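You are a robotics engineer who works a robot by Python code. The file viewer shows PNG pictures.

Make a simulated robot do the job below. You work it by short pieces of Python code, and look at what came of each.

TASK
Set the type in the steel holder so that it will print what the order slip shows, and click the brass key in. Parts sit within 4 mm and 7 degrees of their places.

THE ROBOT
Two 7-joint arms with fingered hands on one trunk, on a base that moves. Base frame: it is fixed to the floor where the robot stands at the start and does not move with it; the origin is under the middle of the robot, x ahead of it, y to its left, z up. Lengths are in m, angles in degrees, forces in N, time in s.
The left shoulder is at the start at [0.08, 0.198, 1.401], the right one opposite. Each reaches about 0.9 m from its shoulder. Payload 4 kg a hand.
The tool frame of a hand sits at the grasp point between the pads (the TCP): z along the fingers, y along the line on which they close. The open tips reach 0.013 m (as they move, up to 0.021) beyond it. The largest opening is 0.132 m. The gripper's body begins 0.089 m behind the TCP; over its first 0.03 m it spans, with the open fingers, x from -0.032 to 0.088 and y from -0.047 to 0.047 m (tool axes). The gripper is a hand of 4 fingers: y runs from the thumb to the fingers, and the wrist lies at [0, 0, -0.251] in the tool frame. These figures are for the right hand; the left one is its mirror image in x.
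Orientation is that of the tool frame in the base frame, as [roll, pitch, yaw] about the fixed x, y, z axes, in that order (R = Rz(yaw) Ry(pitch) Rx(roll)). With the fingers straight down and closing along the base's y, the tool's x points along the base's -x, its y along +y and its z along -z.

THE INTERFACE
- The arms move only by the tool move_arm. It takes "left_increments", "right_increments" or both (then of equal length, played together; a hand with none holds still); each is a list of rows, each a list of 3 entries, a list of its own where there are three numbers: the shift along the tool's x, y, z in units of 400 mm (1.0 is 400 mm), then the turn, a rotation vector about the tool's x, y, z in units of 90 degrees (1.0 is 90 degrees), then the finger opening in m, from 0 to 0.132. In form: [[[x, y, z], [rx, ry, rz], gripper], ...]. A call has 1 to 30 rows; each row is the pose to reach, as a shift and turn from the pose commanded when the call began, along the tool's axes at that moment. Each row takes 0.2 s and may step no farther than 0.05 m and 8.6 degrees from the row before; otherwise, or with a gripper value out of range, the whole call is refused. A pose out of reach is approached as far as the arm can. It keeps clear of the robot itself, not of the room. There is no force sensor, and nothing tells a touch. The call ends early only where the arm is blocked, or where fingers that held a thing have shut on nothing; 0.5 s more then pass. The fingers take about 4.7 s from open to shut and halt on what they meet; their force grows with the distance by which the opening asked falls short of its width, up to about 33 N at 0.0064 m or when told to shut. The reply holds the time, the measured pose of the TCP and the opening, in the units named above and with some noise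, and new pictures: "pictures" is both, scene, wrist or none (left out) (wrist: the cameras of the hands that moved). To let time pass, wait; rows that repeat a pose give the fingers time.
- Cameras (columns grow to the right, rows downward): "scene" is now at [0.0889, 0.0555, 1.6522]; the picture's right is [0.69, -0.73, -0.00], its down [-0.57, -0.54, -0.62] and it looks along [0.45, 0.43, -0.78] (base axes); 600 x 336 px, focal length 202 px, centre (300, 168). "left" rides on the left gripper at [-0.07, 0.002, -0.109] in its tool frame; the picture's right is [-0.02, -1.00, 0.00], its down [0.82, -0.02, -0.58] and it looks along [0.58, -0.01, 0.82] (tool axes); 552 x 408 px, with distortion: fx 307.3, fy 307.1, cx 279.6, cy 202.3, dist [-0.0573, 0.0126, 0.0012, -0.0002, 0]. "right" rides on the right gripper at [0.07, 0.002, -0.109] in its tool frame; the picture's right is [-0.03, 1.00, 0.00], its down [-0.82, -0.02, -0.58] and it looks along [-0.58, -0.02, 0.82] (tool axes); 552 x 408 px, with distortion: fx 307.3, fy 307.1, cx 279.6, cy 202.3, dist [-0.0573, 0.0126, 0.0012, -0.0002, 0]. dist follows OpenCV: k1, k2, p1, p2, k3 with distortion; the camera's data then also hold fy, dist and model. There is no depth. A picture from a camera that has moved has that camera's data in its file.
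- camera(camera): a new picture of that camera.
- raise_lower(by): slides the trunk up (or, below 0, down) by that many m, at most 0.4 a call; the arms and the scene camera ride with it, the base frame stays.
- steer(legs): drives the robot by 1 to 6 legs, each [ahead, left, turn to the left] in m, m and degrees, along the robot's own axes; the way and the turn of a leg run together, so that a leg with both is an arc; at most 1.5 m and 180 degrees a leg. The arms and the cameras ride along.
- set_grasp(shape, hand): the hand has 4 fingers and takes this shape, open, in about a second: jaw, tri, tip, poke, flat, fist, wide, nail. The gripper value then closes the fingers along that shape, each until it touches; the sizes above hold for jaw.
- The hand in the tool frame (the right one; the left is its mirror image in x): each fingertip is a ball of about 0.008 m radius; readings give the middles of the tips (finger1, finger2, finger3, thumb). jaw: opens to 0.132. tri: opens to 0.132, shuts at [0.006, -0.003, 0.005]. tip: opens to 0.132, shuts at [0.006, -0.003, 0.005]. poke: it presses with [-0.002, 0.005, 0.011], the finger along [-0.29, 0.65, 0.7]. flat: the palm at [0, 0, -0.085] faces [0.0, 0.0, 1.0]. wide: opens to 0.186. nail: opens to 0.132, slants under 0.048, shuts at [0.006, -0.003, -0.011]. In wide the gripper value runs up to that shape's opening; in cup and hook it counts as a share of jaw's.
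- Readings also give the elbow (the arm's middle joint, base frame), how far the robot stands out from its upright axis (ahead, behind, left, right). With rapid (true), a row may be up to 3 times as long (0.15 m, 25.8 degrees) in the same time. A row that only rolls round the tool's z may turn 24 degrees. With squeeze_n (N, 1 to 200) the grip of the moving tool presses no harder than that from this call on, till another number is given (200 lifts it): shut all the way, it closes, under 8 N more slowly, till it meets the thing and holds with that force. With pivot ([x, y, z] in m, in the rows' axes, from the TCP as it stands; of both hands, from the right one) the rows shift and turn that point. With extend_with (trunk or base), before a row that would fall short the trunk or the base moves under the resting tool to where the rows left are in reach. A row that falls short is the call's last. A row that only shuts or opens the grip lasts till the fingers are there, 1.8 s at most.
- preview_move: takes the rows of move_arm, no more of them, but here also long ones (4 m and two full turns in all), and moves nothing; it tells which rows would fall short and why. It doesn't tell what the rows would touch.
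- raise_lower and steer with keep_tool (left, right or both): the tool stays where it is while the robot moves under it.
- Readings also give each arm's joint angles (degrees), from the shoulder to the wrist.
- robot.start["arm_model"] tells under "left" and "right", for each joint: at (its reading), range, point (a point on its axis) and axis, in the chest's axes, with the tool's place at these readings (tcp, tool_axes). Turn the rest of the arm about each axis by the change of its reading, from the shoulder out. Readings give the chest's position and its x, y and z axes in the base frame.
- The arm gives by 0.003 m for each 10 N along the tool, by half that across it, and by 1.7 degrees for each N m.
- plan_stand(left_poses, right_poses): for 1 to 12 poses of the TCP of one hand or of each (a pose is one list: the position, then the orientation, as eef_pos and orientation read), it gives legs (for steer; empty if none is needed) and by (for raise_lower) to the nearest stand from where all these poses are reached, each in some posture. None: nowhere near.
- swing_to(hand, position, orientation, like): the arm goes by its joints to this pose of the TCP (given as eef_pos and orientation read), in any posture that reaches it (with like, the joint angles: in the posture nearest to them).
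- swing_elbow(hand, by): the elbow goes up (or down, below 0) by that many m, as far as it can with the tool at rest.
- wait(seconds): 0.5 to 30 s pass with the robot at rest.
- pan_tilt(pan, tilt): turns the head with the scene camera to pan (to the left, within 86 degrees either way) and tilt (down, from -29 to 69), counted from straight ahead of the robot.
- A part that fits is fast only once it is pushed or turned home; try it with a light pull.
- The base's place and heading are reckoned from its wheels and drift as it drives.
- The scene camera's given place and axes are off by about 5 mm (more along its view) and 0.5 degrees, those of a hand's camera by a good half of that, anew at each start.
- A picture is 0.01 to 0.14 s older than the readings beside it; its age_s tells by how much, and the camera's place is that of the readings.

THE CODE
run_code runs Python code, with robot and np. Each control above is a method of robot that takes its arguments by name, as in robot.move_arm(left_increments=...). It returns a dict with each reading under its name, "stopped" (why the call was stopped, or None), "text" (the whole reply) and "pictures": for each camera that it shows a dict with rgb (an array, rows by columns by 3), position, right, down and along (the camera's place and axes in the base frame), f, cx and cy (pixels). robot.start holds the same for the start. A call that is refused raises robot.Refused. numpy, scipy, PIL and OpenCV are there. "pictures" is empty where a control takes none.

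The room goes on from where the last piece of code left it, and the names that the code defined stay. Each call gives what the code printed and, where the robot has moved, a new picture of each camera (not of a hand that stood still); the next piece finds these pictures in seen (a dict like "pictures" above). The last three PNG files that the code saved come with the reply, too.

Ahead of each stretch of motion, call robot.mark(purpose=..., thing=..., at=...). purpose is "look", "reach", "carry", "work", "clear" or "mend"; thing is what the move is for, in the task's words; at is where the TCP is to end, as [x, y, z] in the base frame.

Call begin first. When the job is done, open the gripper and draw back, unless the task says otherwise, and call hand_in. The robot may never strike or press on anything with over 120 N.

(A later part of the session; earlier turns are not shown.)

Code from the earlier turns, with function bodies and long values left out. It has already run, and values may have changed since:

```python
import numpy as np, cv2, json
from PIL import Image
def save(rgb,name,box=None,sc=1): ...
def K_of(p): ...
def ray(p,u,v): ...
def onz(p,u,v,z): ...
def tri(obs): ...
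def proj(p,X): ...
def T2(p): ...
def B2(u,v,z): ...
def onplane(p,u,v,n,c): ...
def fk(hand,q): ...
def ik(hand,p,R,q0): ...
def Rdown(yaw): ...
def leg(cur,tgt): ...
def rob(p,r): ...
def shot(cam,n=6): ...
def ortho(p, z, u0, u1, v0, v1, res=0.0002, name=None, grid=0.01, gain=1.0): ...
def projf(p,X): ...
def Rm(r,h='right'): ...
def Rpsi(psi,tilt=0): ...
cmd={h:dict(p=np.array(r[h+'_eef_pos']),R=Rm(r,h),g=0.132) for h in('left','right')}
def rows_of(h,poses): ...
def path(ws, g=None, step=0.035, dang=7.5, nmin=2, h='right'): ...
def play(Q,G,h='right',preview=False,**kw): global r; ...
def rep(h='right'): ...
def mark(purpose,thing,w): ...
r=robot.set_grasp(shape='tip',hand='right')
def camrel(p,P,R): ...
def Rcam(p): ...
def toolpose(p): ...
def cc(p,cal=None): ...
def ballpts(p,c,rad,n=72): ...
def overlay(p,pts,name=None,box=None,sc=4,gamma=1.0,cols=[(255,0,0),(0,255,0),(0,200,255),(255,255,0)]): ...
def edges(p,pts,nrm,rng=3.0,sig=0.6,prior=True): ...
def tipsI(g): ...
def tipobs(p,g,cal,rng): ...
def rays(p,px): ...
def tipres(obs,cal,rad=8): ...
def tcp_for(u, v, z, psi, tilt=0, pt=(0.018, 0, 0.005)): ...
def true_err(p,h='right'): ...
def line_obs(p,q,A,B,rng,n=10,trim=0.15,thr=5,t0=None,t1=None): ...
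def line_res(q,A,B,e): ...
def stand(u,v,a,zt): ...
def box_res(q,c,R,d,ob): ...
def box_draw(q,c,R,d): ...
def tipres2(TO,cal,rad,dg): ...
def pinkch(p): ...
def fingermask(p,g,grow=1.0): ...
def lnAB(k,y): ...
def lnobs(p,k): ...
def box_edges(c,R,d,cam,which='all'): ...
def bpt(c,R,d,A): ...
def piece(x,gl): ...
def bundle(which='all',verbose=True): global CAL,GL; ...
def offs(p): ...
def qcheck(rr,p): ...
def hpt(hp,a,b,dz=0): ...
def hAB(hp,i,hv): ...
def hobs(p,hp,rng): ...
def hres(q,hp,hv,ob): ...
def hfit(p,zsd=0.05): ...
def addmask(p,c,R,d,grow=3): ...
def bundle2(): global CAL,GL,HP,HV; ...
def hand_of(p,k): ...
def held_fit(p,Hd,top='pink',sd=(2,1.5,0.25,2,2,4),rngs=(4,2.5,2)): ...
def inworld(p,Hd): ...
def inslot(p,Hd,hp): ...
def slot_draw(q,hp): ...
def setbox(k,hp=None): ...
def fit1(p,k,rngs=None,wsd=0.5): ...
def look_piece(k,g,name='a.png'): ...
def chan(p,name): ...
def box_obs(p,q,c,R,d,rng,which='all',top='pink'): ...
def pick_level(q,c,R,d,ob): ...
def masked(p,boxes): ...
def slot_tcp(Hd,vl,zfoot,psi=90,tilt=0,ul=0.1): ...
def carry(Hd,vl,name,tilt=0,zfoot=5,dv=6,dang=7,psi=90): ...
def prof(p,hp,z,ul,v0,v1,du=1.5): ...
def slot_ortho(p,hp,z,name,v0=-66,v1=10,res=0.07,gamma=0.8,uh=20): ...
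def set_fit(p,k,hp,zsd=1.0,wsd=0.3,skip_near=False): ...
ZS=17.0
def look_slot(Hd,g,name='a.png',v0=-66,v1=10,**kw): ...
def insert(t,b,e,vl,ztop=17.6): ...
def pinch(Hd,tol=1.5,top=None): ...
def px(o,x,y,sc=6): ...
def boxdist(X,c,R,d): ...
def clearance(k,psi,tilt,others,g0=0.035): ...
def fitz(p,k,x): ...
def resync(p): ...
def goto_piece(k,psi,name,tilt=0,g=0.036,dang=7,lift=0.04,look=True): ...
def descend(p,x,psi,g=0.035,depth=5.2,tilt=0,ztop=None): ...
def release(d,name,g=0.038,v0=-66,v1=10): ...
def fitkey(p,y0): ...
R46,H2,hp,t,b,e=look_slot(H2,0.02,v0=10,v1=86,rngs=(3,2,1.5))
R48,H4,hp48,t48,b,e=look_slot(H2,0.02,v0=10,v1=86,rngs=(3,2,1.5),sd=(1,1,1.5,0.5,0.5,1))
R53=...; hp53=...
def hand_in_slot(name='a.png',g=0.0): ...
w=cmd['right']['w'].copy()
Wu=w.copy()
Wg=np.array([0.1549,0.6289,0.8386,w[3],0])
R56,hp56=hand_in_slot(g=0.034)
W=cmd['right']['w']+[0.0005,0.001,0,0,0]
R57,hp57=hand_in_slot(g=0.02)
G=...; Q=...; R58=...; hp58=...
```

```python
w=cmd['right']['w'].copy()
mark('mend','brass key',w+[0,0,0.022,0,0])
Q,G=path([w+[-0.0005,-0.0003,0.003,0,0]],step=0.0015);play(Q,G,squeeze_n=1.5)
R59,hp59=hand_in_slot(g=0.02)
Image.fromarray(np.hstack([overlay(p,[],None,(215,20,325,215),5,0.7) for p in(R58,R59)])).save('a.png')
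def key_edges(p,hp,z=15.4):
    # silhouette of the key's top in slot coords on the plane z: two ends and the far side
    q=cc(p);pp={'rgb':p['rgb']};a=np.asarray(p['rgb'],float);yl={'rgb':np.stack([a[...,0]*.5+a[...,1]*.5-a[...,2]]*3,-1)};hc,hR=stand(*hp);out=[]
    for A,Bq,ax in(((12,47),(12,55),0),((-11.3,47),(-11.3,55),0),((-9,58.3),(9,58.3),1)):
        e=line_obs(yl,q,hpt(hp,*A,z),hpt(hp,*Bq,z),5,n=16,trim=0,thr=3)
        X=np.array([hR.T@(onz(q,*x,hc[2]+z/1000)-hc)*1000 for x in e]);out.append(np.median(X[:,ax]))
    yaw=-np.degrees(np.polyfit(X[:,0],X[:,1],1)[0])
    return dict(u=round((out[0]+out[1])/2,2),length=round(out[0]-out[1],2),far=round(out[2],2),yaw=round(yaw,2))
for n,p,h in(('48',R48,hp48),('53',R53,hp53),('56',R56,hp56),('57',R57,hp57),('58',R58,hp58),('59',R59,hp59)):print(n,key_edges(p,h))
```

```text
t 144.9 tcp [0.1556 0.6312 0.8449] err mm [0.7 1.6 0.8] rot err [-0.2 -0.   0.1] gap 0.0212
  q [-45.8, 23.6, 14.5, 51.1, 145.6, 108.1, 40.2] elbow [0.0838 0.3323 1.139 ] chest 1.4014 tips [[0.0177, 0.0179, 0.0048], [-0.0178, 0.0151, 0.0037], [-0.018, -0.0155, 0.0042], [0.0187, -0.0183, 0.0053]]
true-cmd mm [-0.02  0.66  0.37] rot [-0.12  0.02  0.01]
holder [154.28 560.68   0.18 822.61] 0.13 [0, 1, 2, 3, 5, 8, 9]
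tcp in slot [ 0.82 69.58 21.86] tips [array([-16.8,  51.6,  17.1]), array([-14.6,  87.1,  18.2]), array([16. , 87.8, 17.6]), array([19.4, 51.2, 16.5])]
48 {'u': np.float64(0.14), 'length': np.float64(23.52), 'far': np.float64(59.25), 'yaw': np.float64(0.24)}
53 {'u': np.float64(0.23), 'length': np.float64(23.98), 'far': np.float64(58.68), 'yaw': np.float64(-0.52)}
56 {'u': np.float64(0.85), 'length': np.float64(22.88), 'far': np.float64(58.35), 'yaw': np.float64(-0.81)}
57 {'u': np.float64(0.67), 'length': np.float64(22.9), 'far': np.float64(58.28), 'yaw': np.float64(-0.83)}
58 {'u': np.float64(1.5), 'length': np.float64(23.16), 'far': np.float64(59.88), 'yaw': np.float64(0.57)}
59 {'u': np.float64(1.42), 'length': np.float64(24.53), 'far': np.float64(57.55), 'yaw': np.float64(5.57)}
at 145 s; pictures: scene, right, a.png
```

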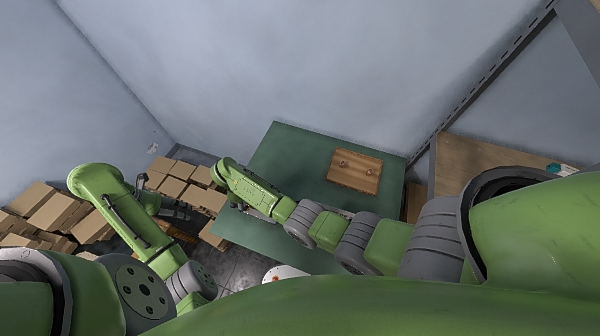

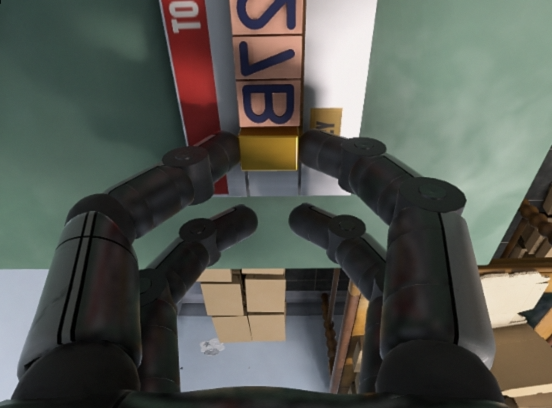

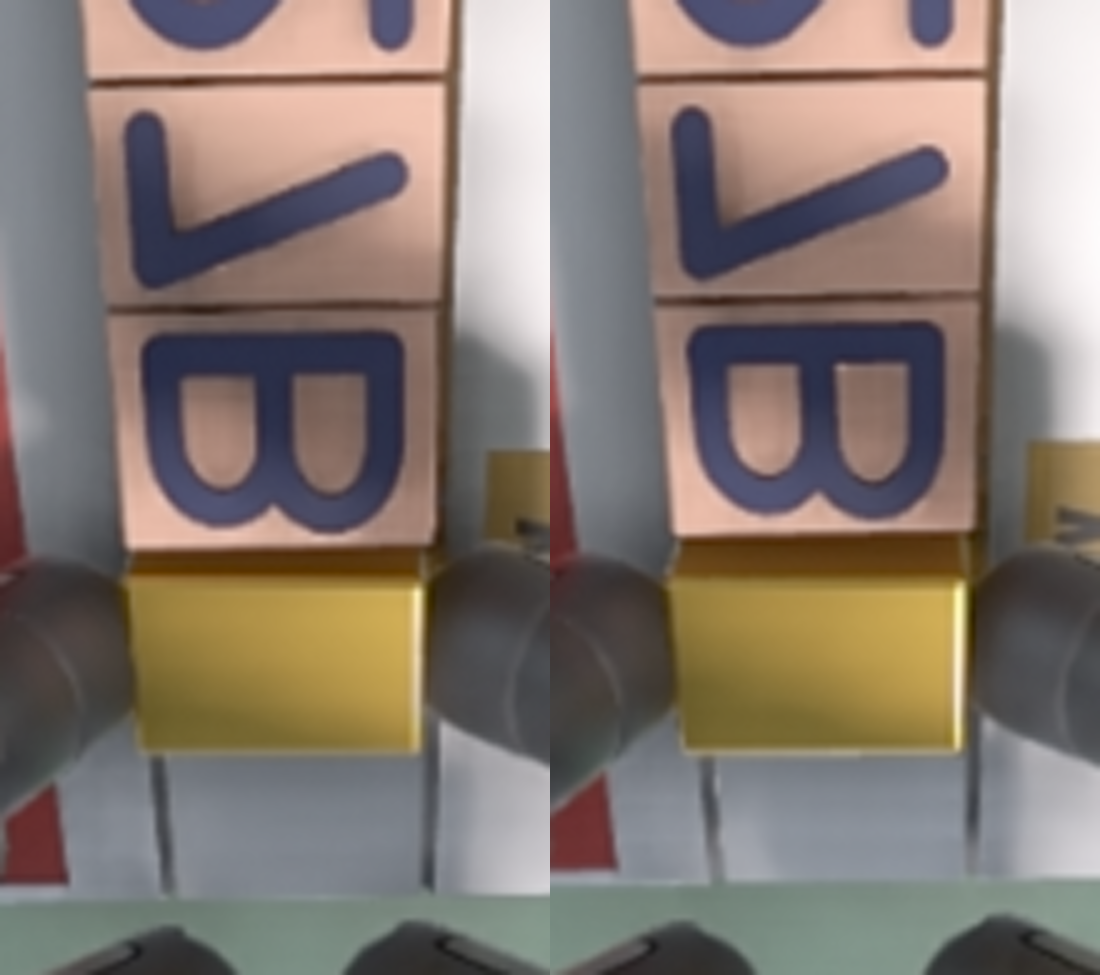

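```python
w=cmd['right']['w'].copy()
mark('mend','brass key',w+[0,0,0.018,0,0])
Q,G=path([w+[0,0,0.018,0,0]],step=0.007);play(Q,G,squeeze_n=5)
R60,hp60=hand_in_slot(g=0.02)
HK=dict(H2);HK['c']=np.array([0.0185,0.0,0.0018])
HK,ob=held_fit(R60,HK,top=None,sd=(2,1,0.7,1.5,2,3));t,b,e=inslot(R60,HK,hp60)
overlay(R60,[box_draw(cc(R60),*inworld(R60,HK))],'a.png',(190,20,350,200),6,0.8);
```

```text
t 146.1 tcp [0.1551 0.6302 0.862 ] err mm [ 0.2  0.6 -0.1] rot err [-0.2 -0.   0.1] gap 0.0177
  q [-45.7, 22.2, 17.0, 52.9, 143.4, 112.4, 38.0] elbow [0.0807 0.3284 1.1418] chest 1.4014 tips [[0.0177, 0.0179, 0.0048], [-0.018, 0.009, 0.0017], [-0.0176, -0.0086, 0.0022], [0.0191, -0.0183, 0.0051]]
true-cmd mm [ 1.59  0.53 -0.65] rot [-0.03 -0.04  0.04]
holder [155.68 560.61   0.22 822.22] 0.16 [0, 1, 2, 5, 7, 8, 9]
tcp in slot [ 1.08 69.51 39.23] tips [array([-16.6,  51.6,  34.4]), array([-8.2, 87.4, 37.5]), array([ 9.4, 87.2, 37. ]), array([19.7, 50.7, 34.1])]
held shift [-0.61  0.13  1.1  -0.04  0.5   0.27 -0.02 -0.1 ] rms 0.68 in tool [17.89  0.13  2.9 ] dims [23.27 14.92 27.4   0.    0.  ]
in slot: top [ 1.21 51.63 36.32] foot [ 0.85 51.32  8.93] rpy [-0.64  0.76 -0.22]
at 146 s; pictures: scene, right, a.png
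```

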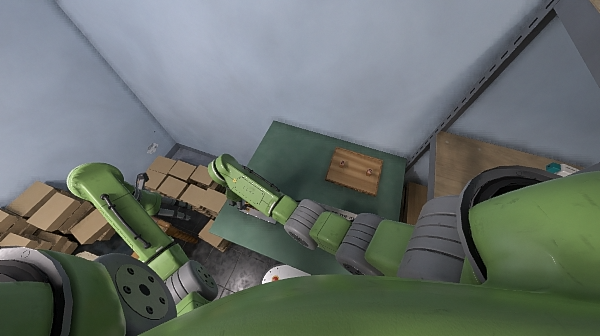

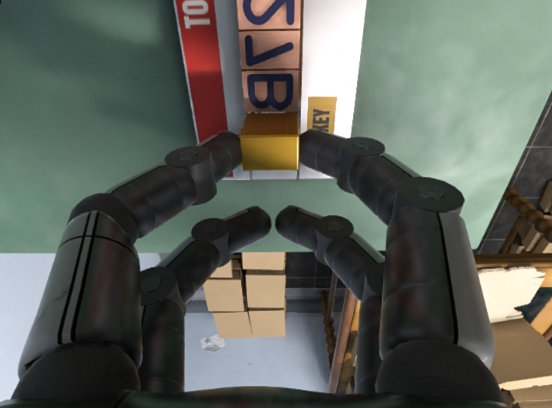

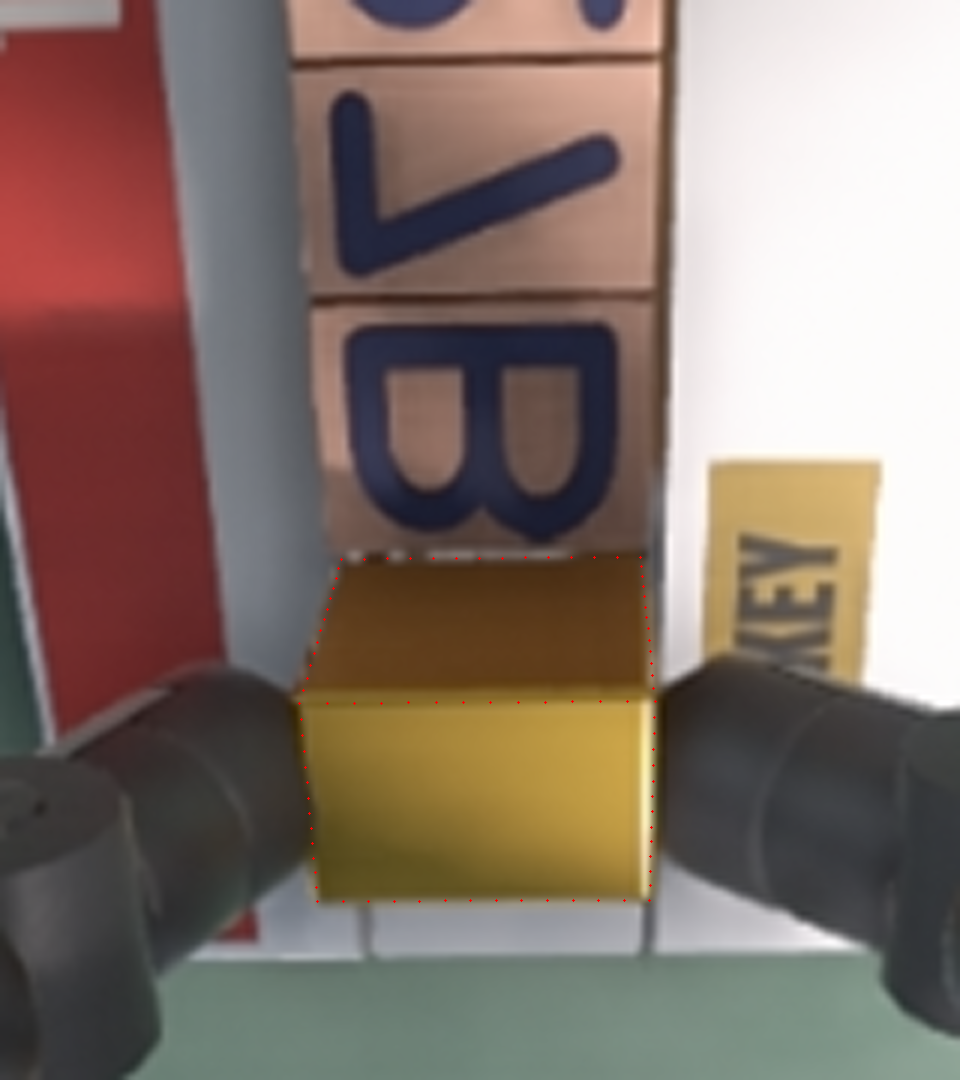

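```python
w=cmd['right']['w'].copy();W=w+[-0.0005,-0.0009,0,0,0];W[2]=0.8393
mark('mend','brass key',W)
W1=W.copy();W1[2]=0.854
Q,G=path([W1,W],step=0.006);play(Q,G)
R61,hp61=hand_in_slot(g=0.02);print(key_edges(R61,hp61))
H9,ob=held_fit(R61,HK,top=None,sd=(1,1,0.7,0.7,0.5,2));t,b,e=inslot(R61,H9,hp61)
if b[2]<-9.5 and not r['stopped']:
    play([W,W],[0.032,0.032])
    R62,hp62=hand_in_slot(g=0.032);print(key_edges(R62,hp62))
    Image.fromarray(np.vstack([slot_ortho(R56,hp56,ZS,None,10,86),slot_ortho(R62,hp62,ZS,None,10,86)])).save('b.png')
```

```text
t 147.7 tcp [0.1534 0.629  0.8399] err mm [-1.   0.3  0.6] rot err [-0.2  0.  -0.1] gap 0.0183
  q [-46.0, 23.7, 13.9, 50.8, 145.9, 107.2, 40.9] elbow [0.0811 0.3323 1.1347] chest 1.4015 tips [[0.0177, 0.0179, 0.0048], [-0.018, 0.009, 0.0017], [-0.0176, -0.0086, 0.0022], [0.0191, -0.0183, 0.0051]]
true-cmd mm [0.22 1.52 1.06] rot [-0.04 -0.05 -0.03]
holder [155.34 561.87   0.23 822.91] 0.11 [0, 1, 2, 3, 5, 9]
tcp in slot [-0.45 68.35 17.46] tips [array([-18.1,  50.4,  12.7]), array([-9.7, 86.2, 15.8]), array([ 7.9, 86.1, 15.3]), array([18.1, 49.5, 12.3])]
{'u': np.float64(0.54), 'length': np.float64(22.44), 'far': np.float64(58.06), 'yaw': np.float64(-0.03)}
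held shift [ 0.69 -0.4  -0.22 -0.71 -0.17 -0.14  1.46 -0.  ] rms 0.39 in tool [18.57 -0.27  2.67] dims [23.27 16.38 27.4   0.    0.  ]
in slot: top [ 0.11 49.79 14.76] foot [ -0.59  49.56 -12.63] rpy [-0.48  1.48 -0.02]
t 149.0 tcp [0.1531 0.6282 0.8397] err mm [-1.3 -0.5  0.4] rot err [-0.2 -0.   0.1] gap 0.0327
  q [-45.9, 23.6, 13.9, 50.9, 146.1, 107.0, 40.9] elbow [0.0812 0.3338 1.1347] chest 1.4014 tips [[0.0176, 0.0241, 0.0042], [-0.0179, 0.0225, 0.005], [-0.0182, -0.0237, 0.0046], [0.0191, -0.0251, 0.0055]]
true-cmd mm [-0.85 -0.18 -1.37] rot [-0.03  0.14 -0.04]
holder [154.9  560.83   0.23 822.01] 0.16 [0, 1, 2, 3, 5, 7, 9]
tcp in slot [-1.08 67.69 15.92] tips [array([-24.9,  49.7,  11.8]), array([-23.9,  85.2,  10.9]), array([22.3, 86.3, 11.3]), array([24.3, 49. , 10.5])]
{'u': np.float64(0.68), 'length': np.float64(23.2), 'far': np.float64(58.28), 'yaw': np.float64(-0.94)}
at 149 s; pictures: scene, right, a.png, b.png
```

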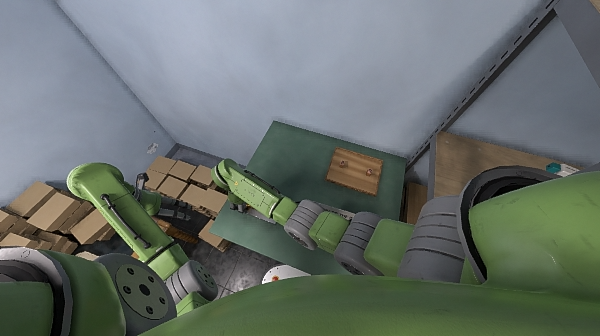

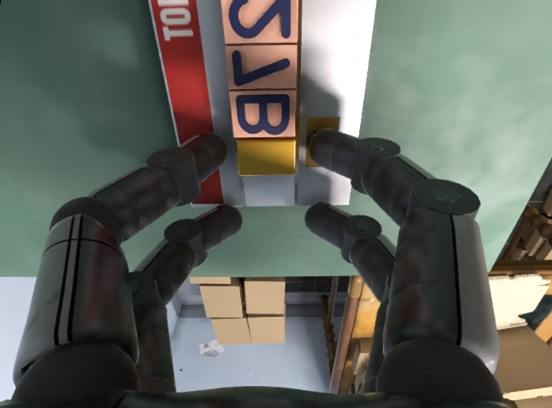

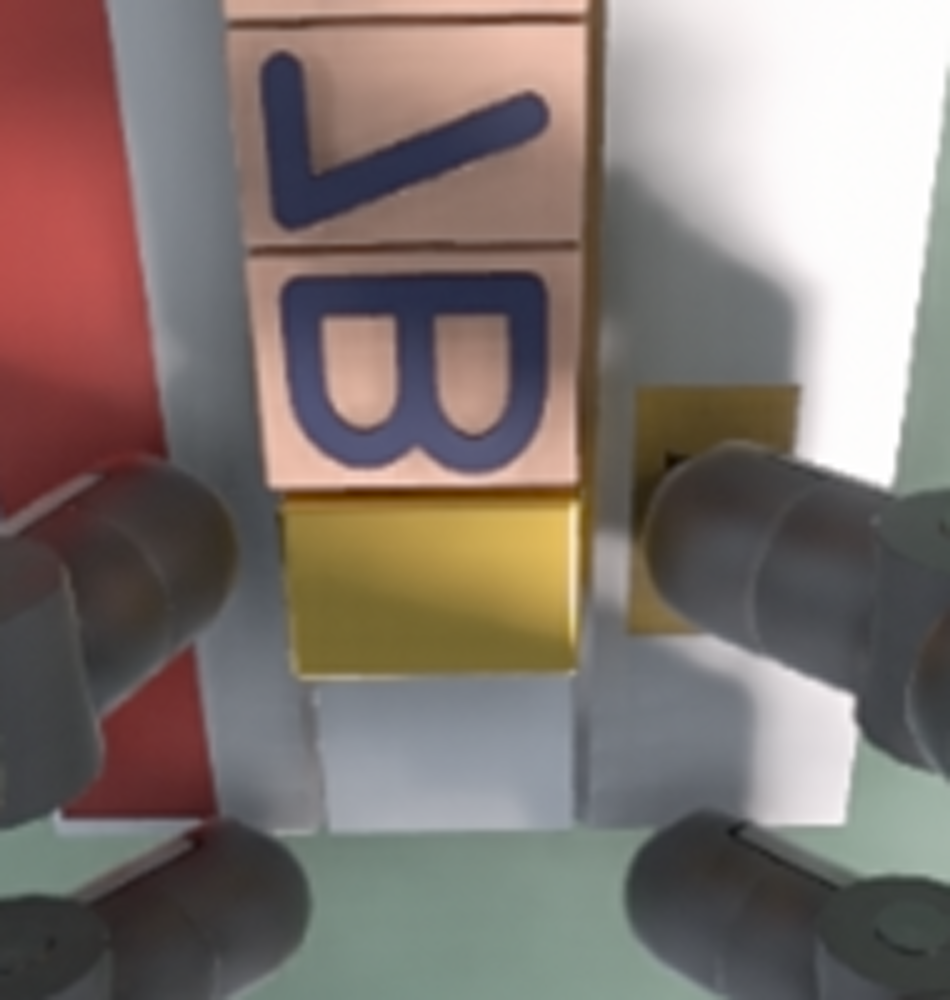

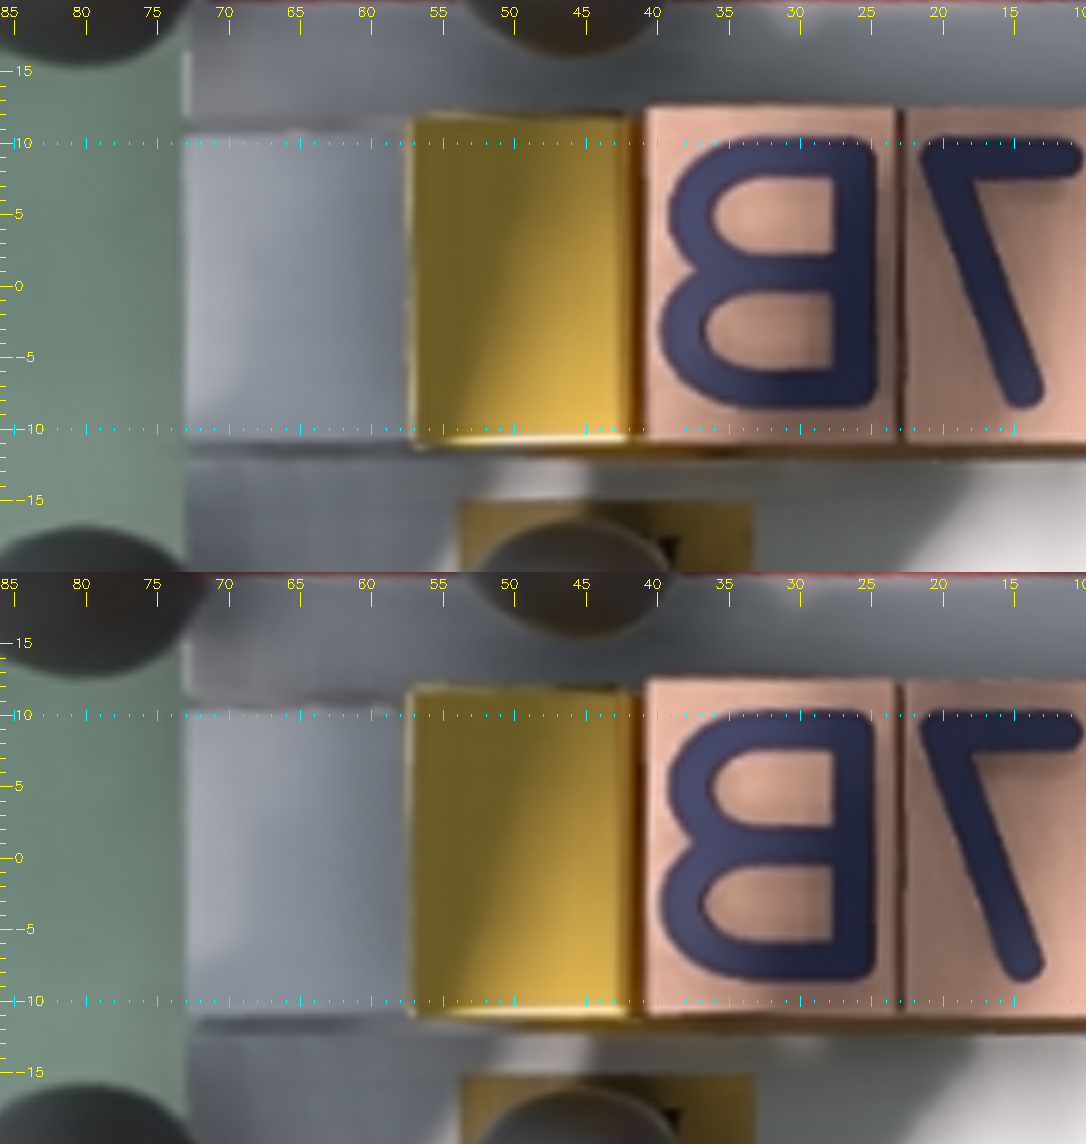

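```python
w=cmd['right']['w'].copy();Wu=np.array([0.1549,0.6297,0.8564,w[3],0]);Wp=np.array([0.1547,0.6295,0.8392,w[3],0])
mark('work','brass key',Wu-[0,0,0.005,0,0])
Q,G=path([Wu],g=0.036,step=0.012);play(Q,G)
if not r['stopped']:
    play([Wu],[0.0],squeeze_n=200)
    R63,hp63=hand_in_slot()
if not r['stopped']:
    Q,G=path([Wp],step=0.003);play(Q,G)
    R64,hp64=hand_in_slot()
```

```text
t 150.0 tcp [0.1539 0.6291 0.8556] err mm [-1.  -0.6 -0.8] rot err [-0.1 -0.   0.1] gap 0.0364
  q [-45.8, 22.2, 16.4, 52.7, 143.9, 111.3, 38.7] elbow [0.0791 0.3263 1.1348] chest 1.4014 tips [[0.0183, 0.0258, 0.004], [-0.0176, 0.0261, 0.005], [-0.0184, -0.0268, 0.0051], [0.0189, -0.0255, 0.0047]]
t 151.9 tcp [0.1538 0.6291 0.8556] err mm [-1.1 -0.6 -0.8] rot err [-0.2 -0.   0.1] gap 0.0
  q [-45.8, 22.3, 16.4, 52.7, 143.9, 111.3, 38.7] elbow [0.0796 0.3289 1.1377] chest 1.4014 tips [[0.0177, 0.0073, 0.0055], [-0.0174, 0.0081, 0.0062], [-0.0189, -0.0058, 0.006], [0.0192, -0.0065, 0.0061]]
true-cmd mm [-0.22  0.1  -1.22] rot [-0.12  0.08  0.02]
holder [154.67 561.38   0.21 821.38] 0.12 [0, 1, 2, 5, 7, 8, 9]
tcp in slot [ 0.27 68.42 33.8 ] tips [array([-6.8, 50.6, 28.3]), array([-8.1, 85.7, 27.6]), array([ 5.8, 87.4, 27.8]), array([ 7. , 49.3, 27.7])]
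t 153.8 tcp [0.1547 0.6307 0.8524] err mm [ 0.   1.2 13.2] rot err [-0.2  0.1  0.3] gap 0.0
  q [-45.8, 24.4, 14.7, 50.5, 145.0, 109.3, 39.9] elbow [0.0814 0.3359 1.1419] chest 1.4027 tips [[0.0183, 0.0046, 0.0037], [-0.0181, 0.0054, 0.0039], [-0.0186, -0.0037, 0.0041], [0.0185, -0.003, 0.0042]]
true-cmd mm [-0.51  1.63 13.54] rot [-0.08  0.29  0.19]
holder [154.65 561.41   0.23 823.03] 0.13 [0, 1, 2, 5, 7, 8, 9]
tcp in slot [-0.18 69.72 29.71] tips [array([-4.6, 51.4, 26.1]), array([-5.8, 87.7, 25.7]), array([ 3.3, 88.3, 25.5]), array([ 3. , 51.2, 25.6])]
at 154 s; pictures: scene, right, a.png
```

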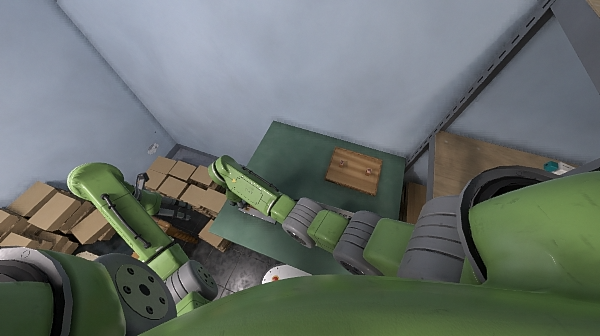

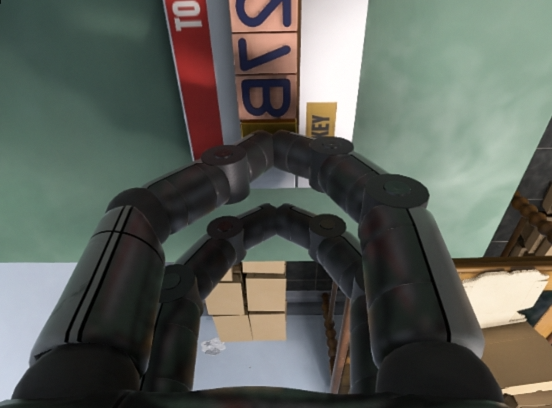

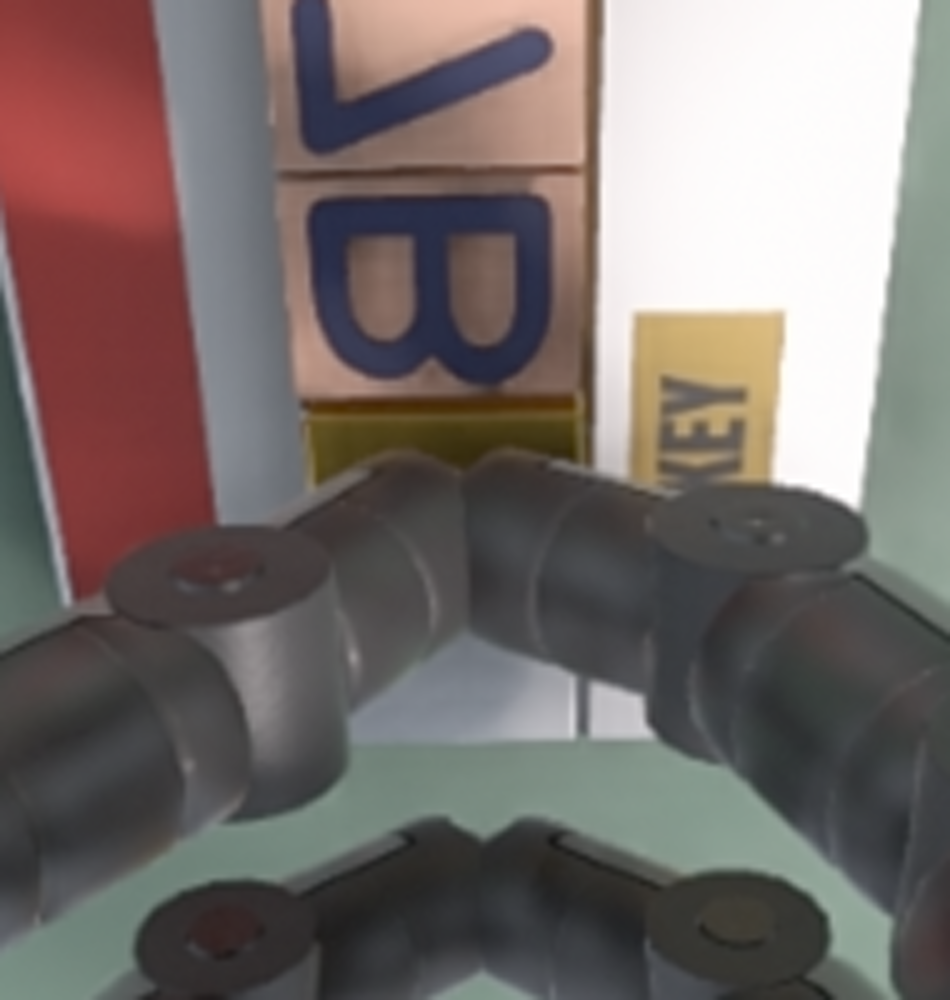

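```python
w=cmd['right']['w'].copy();Wu=w.copy();Wu[2]=0.857;Wg=np.array([0.1554,0.6293,0.8380,w[3],0])
mark('reach','brass key',Wg)
Q,G=path([Wu],step=0.008);play(list(Q)+[Wu],list(G)+[0.033])
if not r['stopped'] and r['right_finger_gap']>0.030:
    Q,G=path([Wg],step=0.008);play(Q,G)
    R65,hp65=hand_in_slot(g=0.033);print(key_edges(R65,hp65))
    Image.fromarray(np.vstack([slot_ortho(R62,hp62,ZS,None,10,86),slot_ortho(R65,hp65,ZS,None,10,86)])).save('b.png')
```

```text
t 155.5 tcp [0.155  0.6285 0.8578] err mm [ 0.3 -1.   0.8] rot err [-0.2 -0.   0. ] gap 0.0304
  q [-45.7, 22.1, 16.7, 52.9, 143.7, 111.7, 38.4] elbow [0.0788 0.3271 1.138 ] chest 1.4015 tips [[0.0187, 0.0243, 0.0053], [-0.0184, 0.0242, 0.0047], [-0.0187, -0.0234, 0.0058], [0.0179, -0.0248, 0.006]]
t 156.6 tcp [0.1567 0.6282 0.8393] err mm [ 1.3 -1.1  1.3] rot err [-0.2  0.1  0. ] gap 0.0311
  q [-45.6, 23.9, 13.7, 50.5, 146.2, 106.9, 40.7] elbow [0.0817 0.3325 1.1367] chest 1.4016 tips [[0.018, 0.025, 0.0055], [-0.0184, 0.0242, 0.0047], [-0.0178, -0.0232, 0.0055], [0.0179, -0.0248, 0.006]]
true-cmd mm [0.81 0.39 0.85] rot [-0.17  0.12 -0.02]
holder [154.79 561.47   0.17 822.85] 0.17 [0, 1, 2, 3, 5, 9]
tcp in slot [ 1.63 68.22 16.01] tips [array([-23.1,  49.8,  10.6]), array([-22.9,  86.2,  11.3]), array([24.5, 86.4, 10.4]), array([26.7, 50.7, 10. ])]
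{'u': np.float64(0.52), 'length': np.float64(23.6), 'far': np.float64(58.4), 'yaw': np.float64(-0.05)}
at 157 s; pictures: scene, right, a.png, b.png
```

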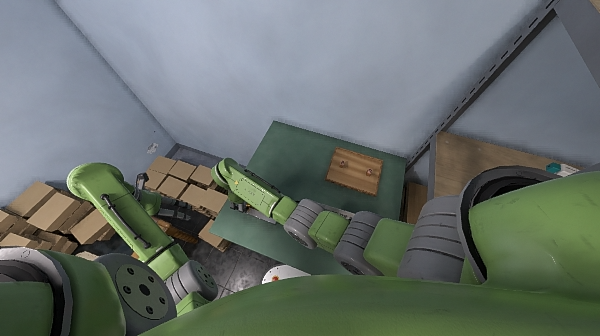

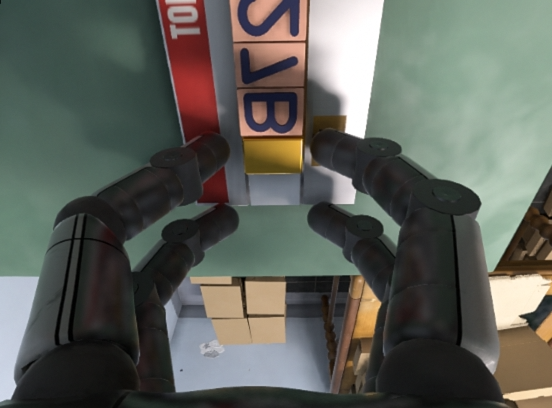

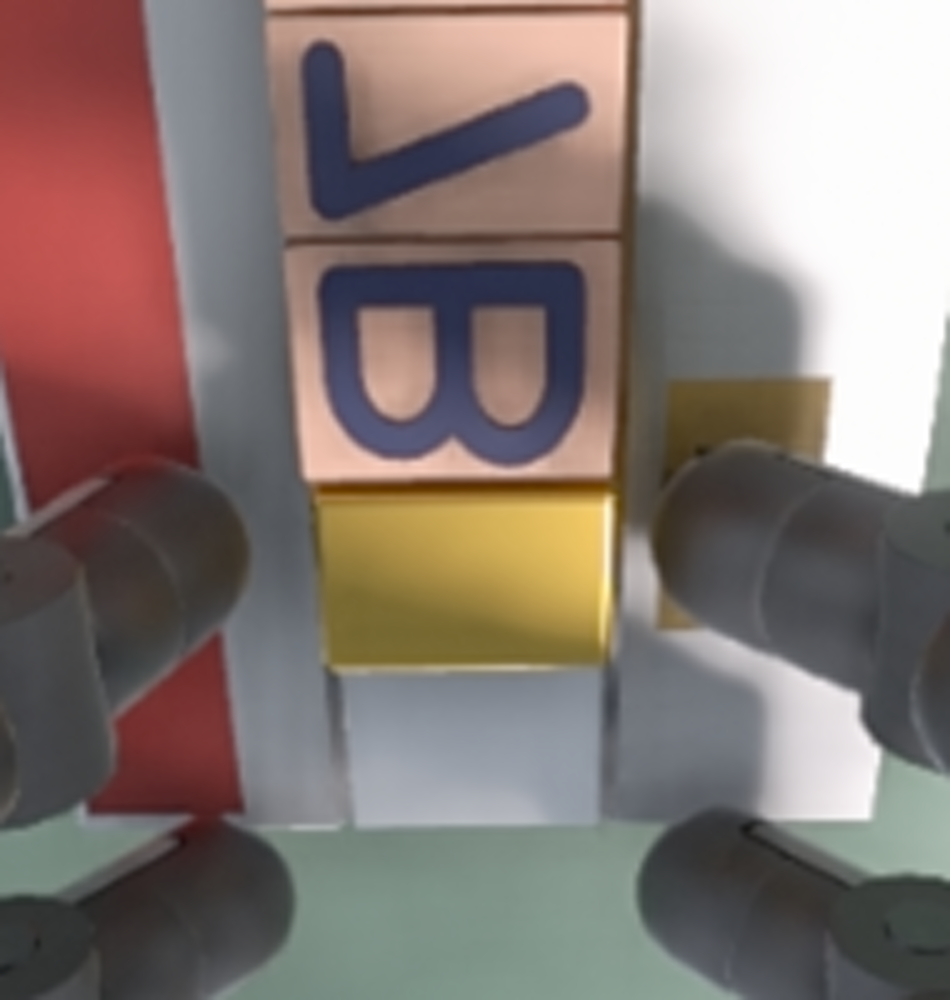

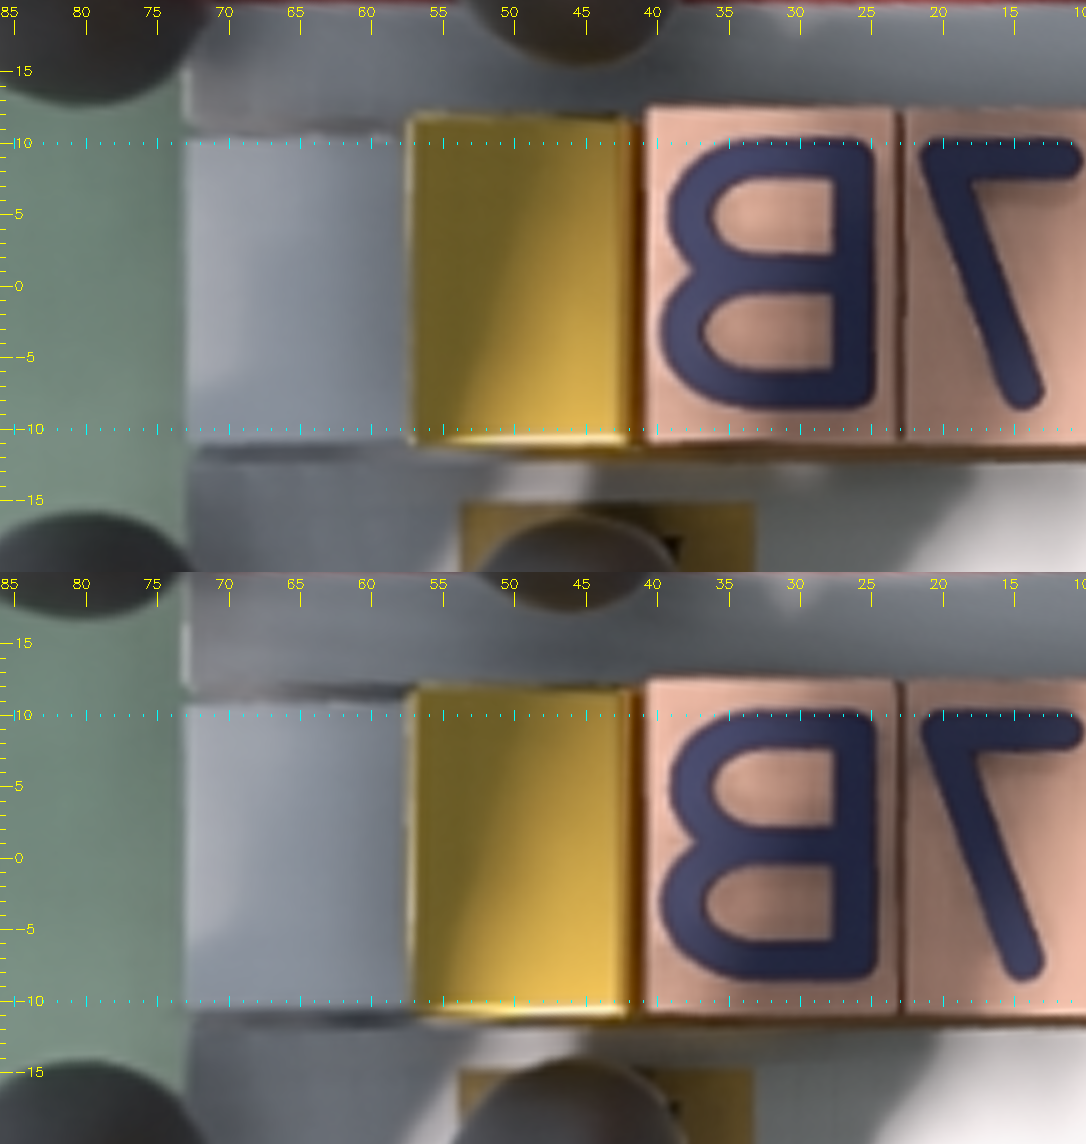

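```python
W=cmd['right']['w']+[-0.001,0,0,0,0]
mark('work','brass key',W+[0,0,0.0012,0,0])
play([W,W],[0.030,0.019],squeeze_n=1.5)
R66,hp66=hand_in_slot(g=0.022);print(key_edges(R66,hp66))
if not r['stopped'] and r['right_finger_gap']<0.0235:
    Q,G=path([W+[0,0,0.0012,0,0]],step=0.001);play(Q,G)
    R67,hp67=hand_in_slot(g=0.022);print(key_edges(R67,hp67))
    Image.fromarray(np.hstack([overlay(p,[],None,(215,20,325,215),5,0.7) for p in(R66,R67)])).save('a.png')
    Image.fromarray(np.vstack([slot_ortho(R66,hp66,ZS,None,10,86),slot_ortho(R67,hp67,ZS,None,10,86)])).save('b.png')
```

```text
t 157.5 tcp [0.154  0.6292 0.8379] err mm [-0.4 -0.1 -0.1] rot err [-0.1  0.1 -0.2] gap 0.0226
  q [-45.8, 24.0, 13.6, 50.5, 146.1, 106.7, 41.0] elbow [0.0817 0.3325 1.1367] chest 1.4015 tips [[0.0181, 0.0187, 0.0047], [-0.0183, 0.0178, 0.0044], [-0.0185, -0.0179, 0.0046], [0.0179, -0.018, 0.0048]]
true-cmd mm [-0.72 -1.3   0.08] rot [-0.04  0.1  -0.09]
holder [153.42 559.71   0.29 822.44] 0.15 [0, 1, 2, 3, 5, 9]
tcp in slot [ 0.61 68.29 15.64] tips [array([-17.8,  49.9,  11. ]), array([-17.5,  86.3,  11.2]), array([18.2, 87.1, 11. ]), array([18.9, 50.7, 10.9])]
{'u': np.float64(0.62), 'length': np.float64(23.16), 'far': np.float64(58.32), 'yaw': np.float64(0.64)}
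t 158.2 tcp [0.1545 0.6288 0.8388] err mm [ 0.1 -0.5 -0.4] rot err [-0.2  0.  -0.2] gap 0.0212
  q [-45.8, 23.7, 13.8, 50.7, 146.1, 107.0, 40.8] elbow [0.0829 0.3325 1.1368] chest 1.4015 tips [[0.0181, 0.0187, 0.0047], [-0.0186, 0.0165, 0.0043], [-0.0183, -0.0165, 0.0053], [0.0179, -0.018, 0.0048]]
true-cmd mm [ 0.89 -0.32 -0.64] rot [-0.07  0.11 -0.13]
holder [155.3  560.72   0.33 822.28] 0.15 [0, 1, 2, 3, 5, 9]
tcp in slot [ 0.38 68.25 16.28] tips [array([-18. ,  49.8,  11.6]), array([-16.4,  86.6,  12. ]), array([16.6, 86.8, 10.9]), array([18.7, 50.6, 11.5])]
{'u': np.float64(0.76), 'length': np.float64(22.96), 'far': np.float64(58.35), 'yaw': np.float64(-1.21)}
at 158 s; pictures: scene, right, a.png, b.png
```

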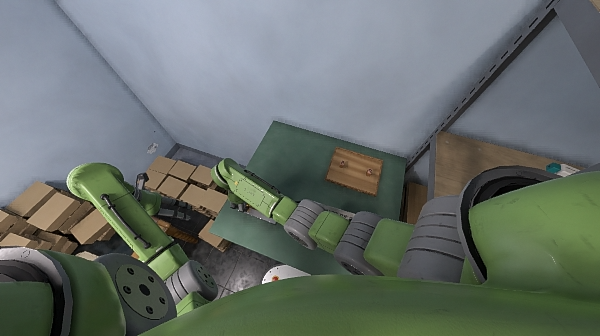

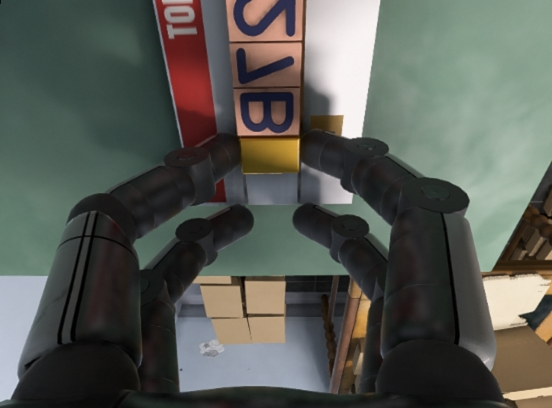

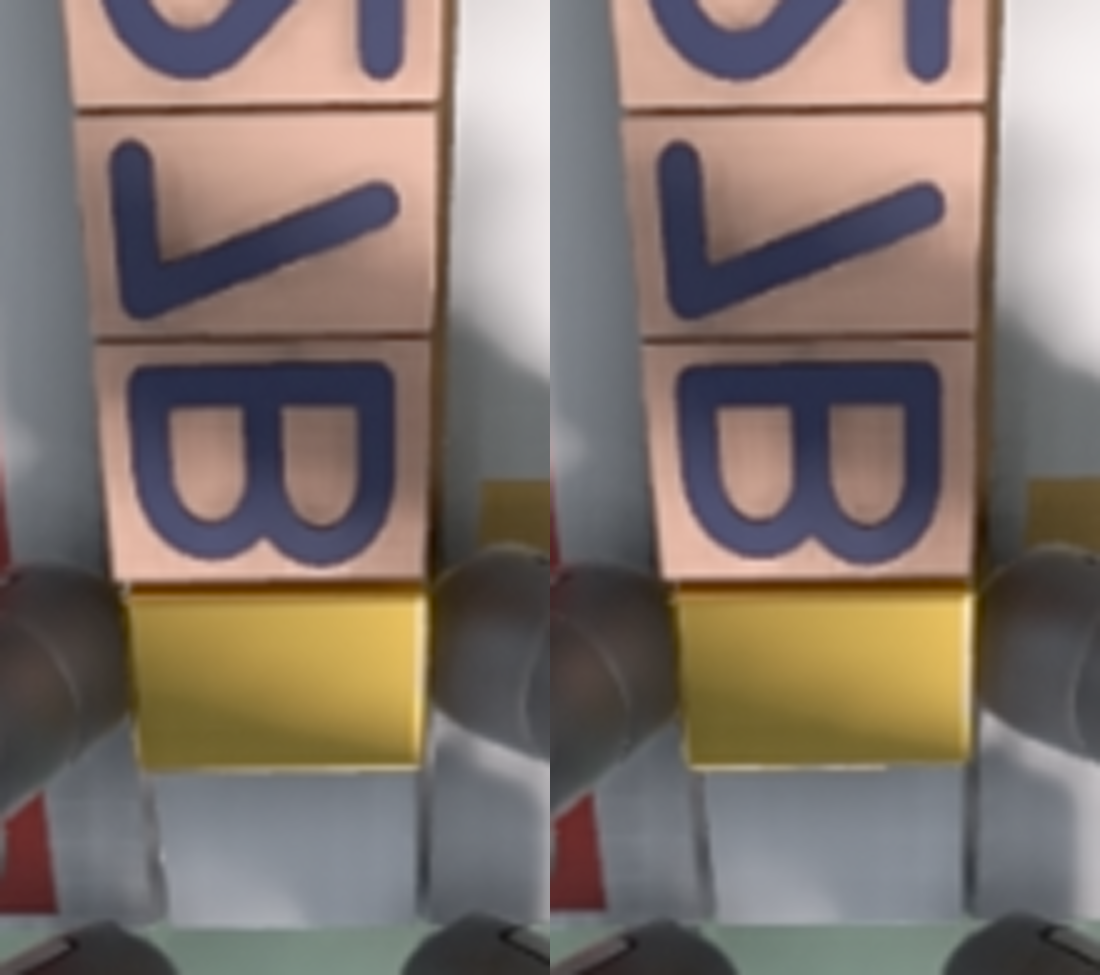

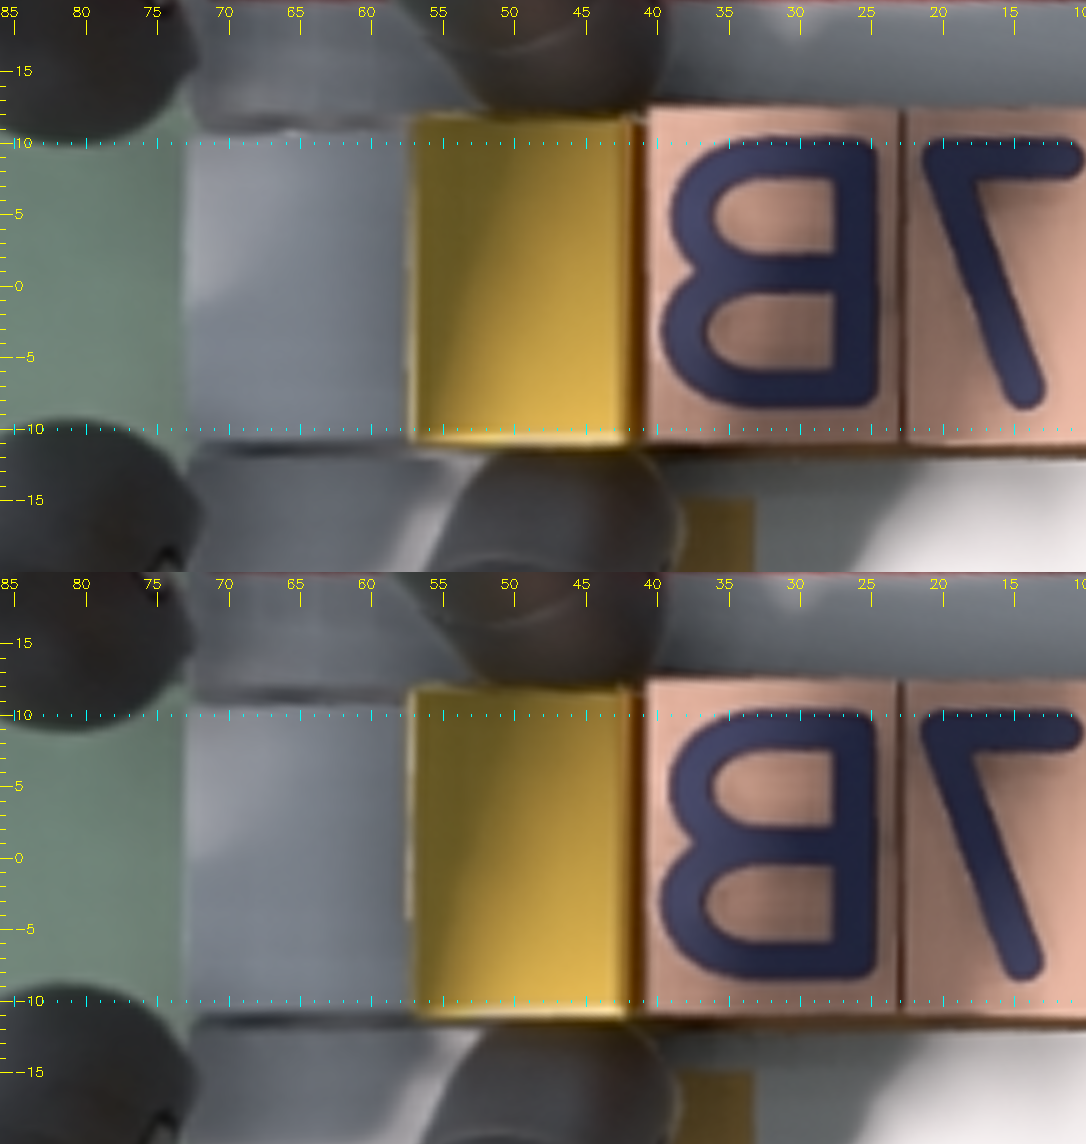

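```python
W=cmd['right']['w']+[0,0,0.0012,0,0]
mark('work','brass key',W)
Q,G=path([W],step=0.001);play(Q,G)
R68,hp68=hand_in_slot(g=0.022);print(key_edges(R68,hp68))
Image.fromarray(np.hstack([overlay(p,[],None,(215,20,325,215),5,0.7) for p in(R66,R68)])).save('a.png')
Image.fromarray(np.vstack([slot_ortho(R66,hp66,ZS,None,10,86),slot_ortho(R68,hp68,ZS,None,10,86)])).save('b.png')
```

```text
t 159.0 tcp [0.1555 0.6292 0.8401] err mm [ 1.1 -0.1 -0.3] rot err [-0.2  0.  -0.2] gap 0.0212
  q [-45.8, 23.6, 14.0, 50.9, 146.0, 107.2, 40.7] elbow [0.0829 0.3325 1.1368] chest 1.4015 tips [[0.0181, 0.0187, 0.0047], [-0.0186, 0.0165, 0.0043], [-0.0183, -0.0165, 0.0053], [0.0179, -0.018, 0.0048]]
true-cmd mm [ 0.39  0.39 -0.13] rot [-0.17  0.02 -0.1 ]
holder [154.77 561.35   0.32 822.9 ] 0.18 [0, 1, 2, 3, 5, 9]
tcp in slot [ 0.4  68.35 17.37] tips [array([-18. ,  50. ,  12.7]), array([-16.4,  86.7,  13.1]), array([16.6, 86.9, 12. ]), array([18.7, 50.7, 12.5])]
{'u': np.float64(0.73), 'length': np.float64(23.08), 'far': np.float64(58.35), 'yaw': np.float64(-0.09)}
at 159 s; pictures: scene, a.png, b.png
```

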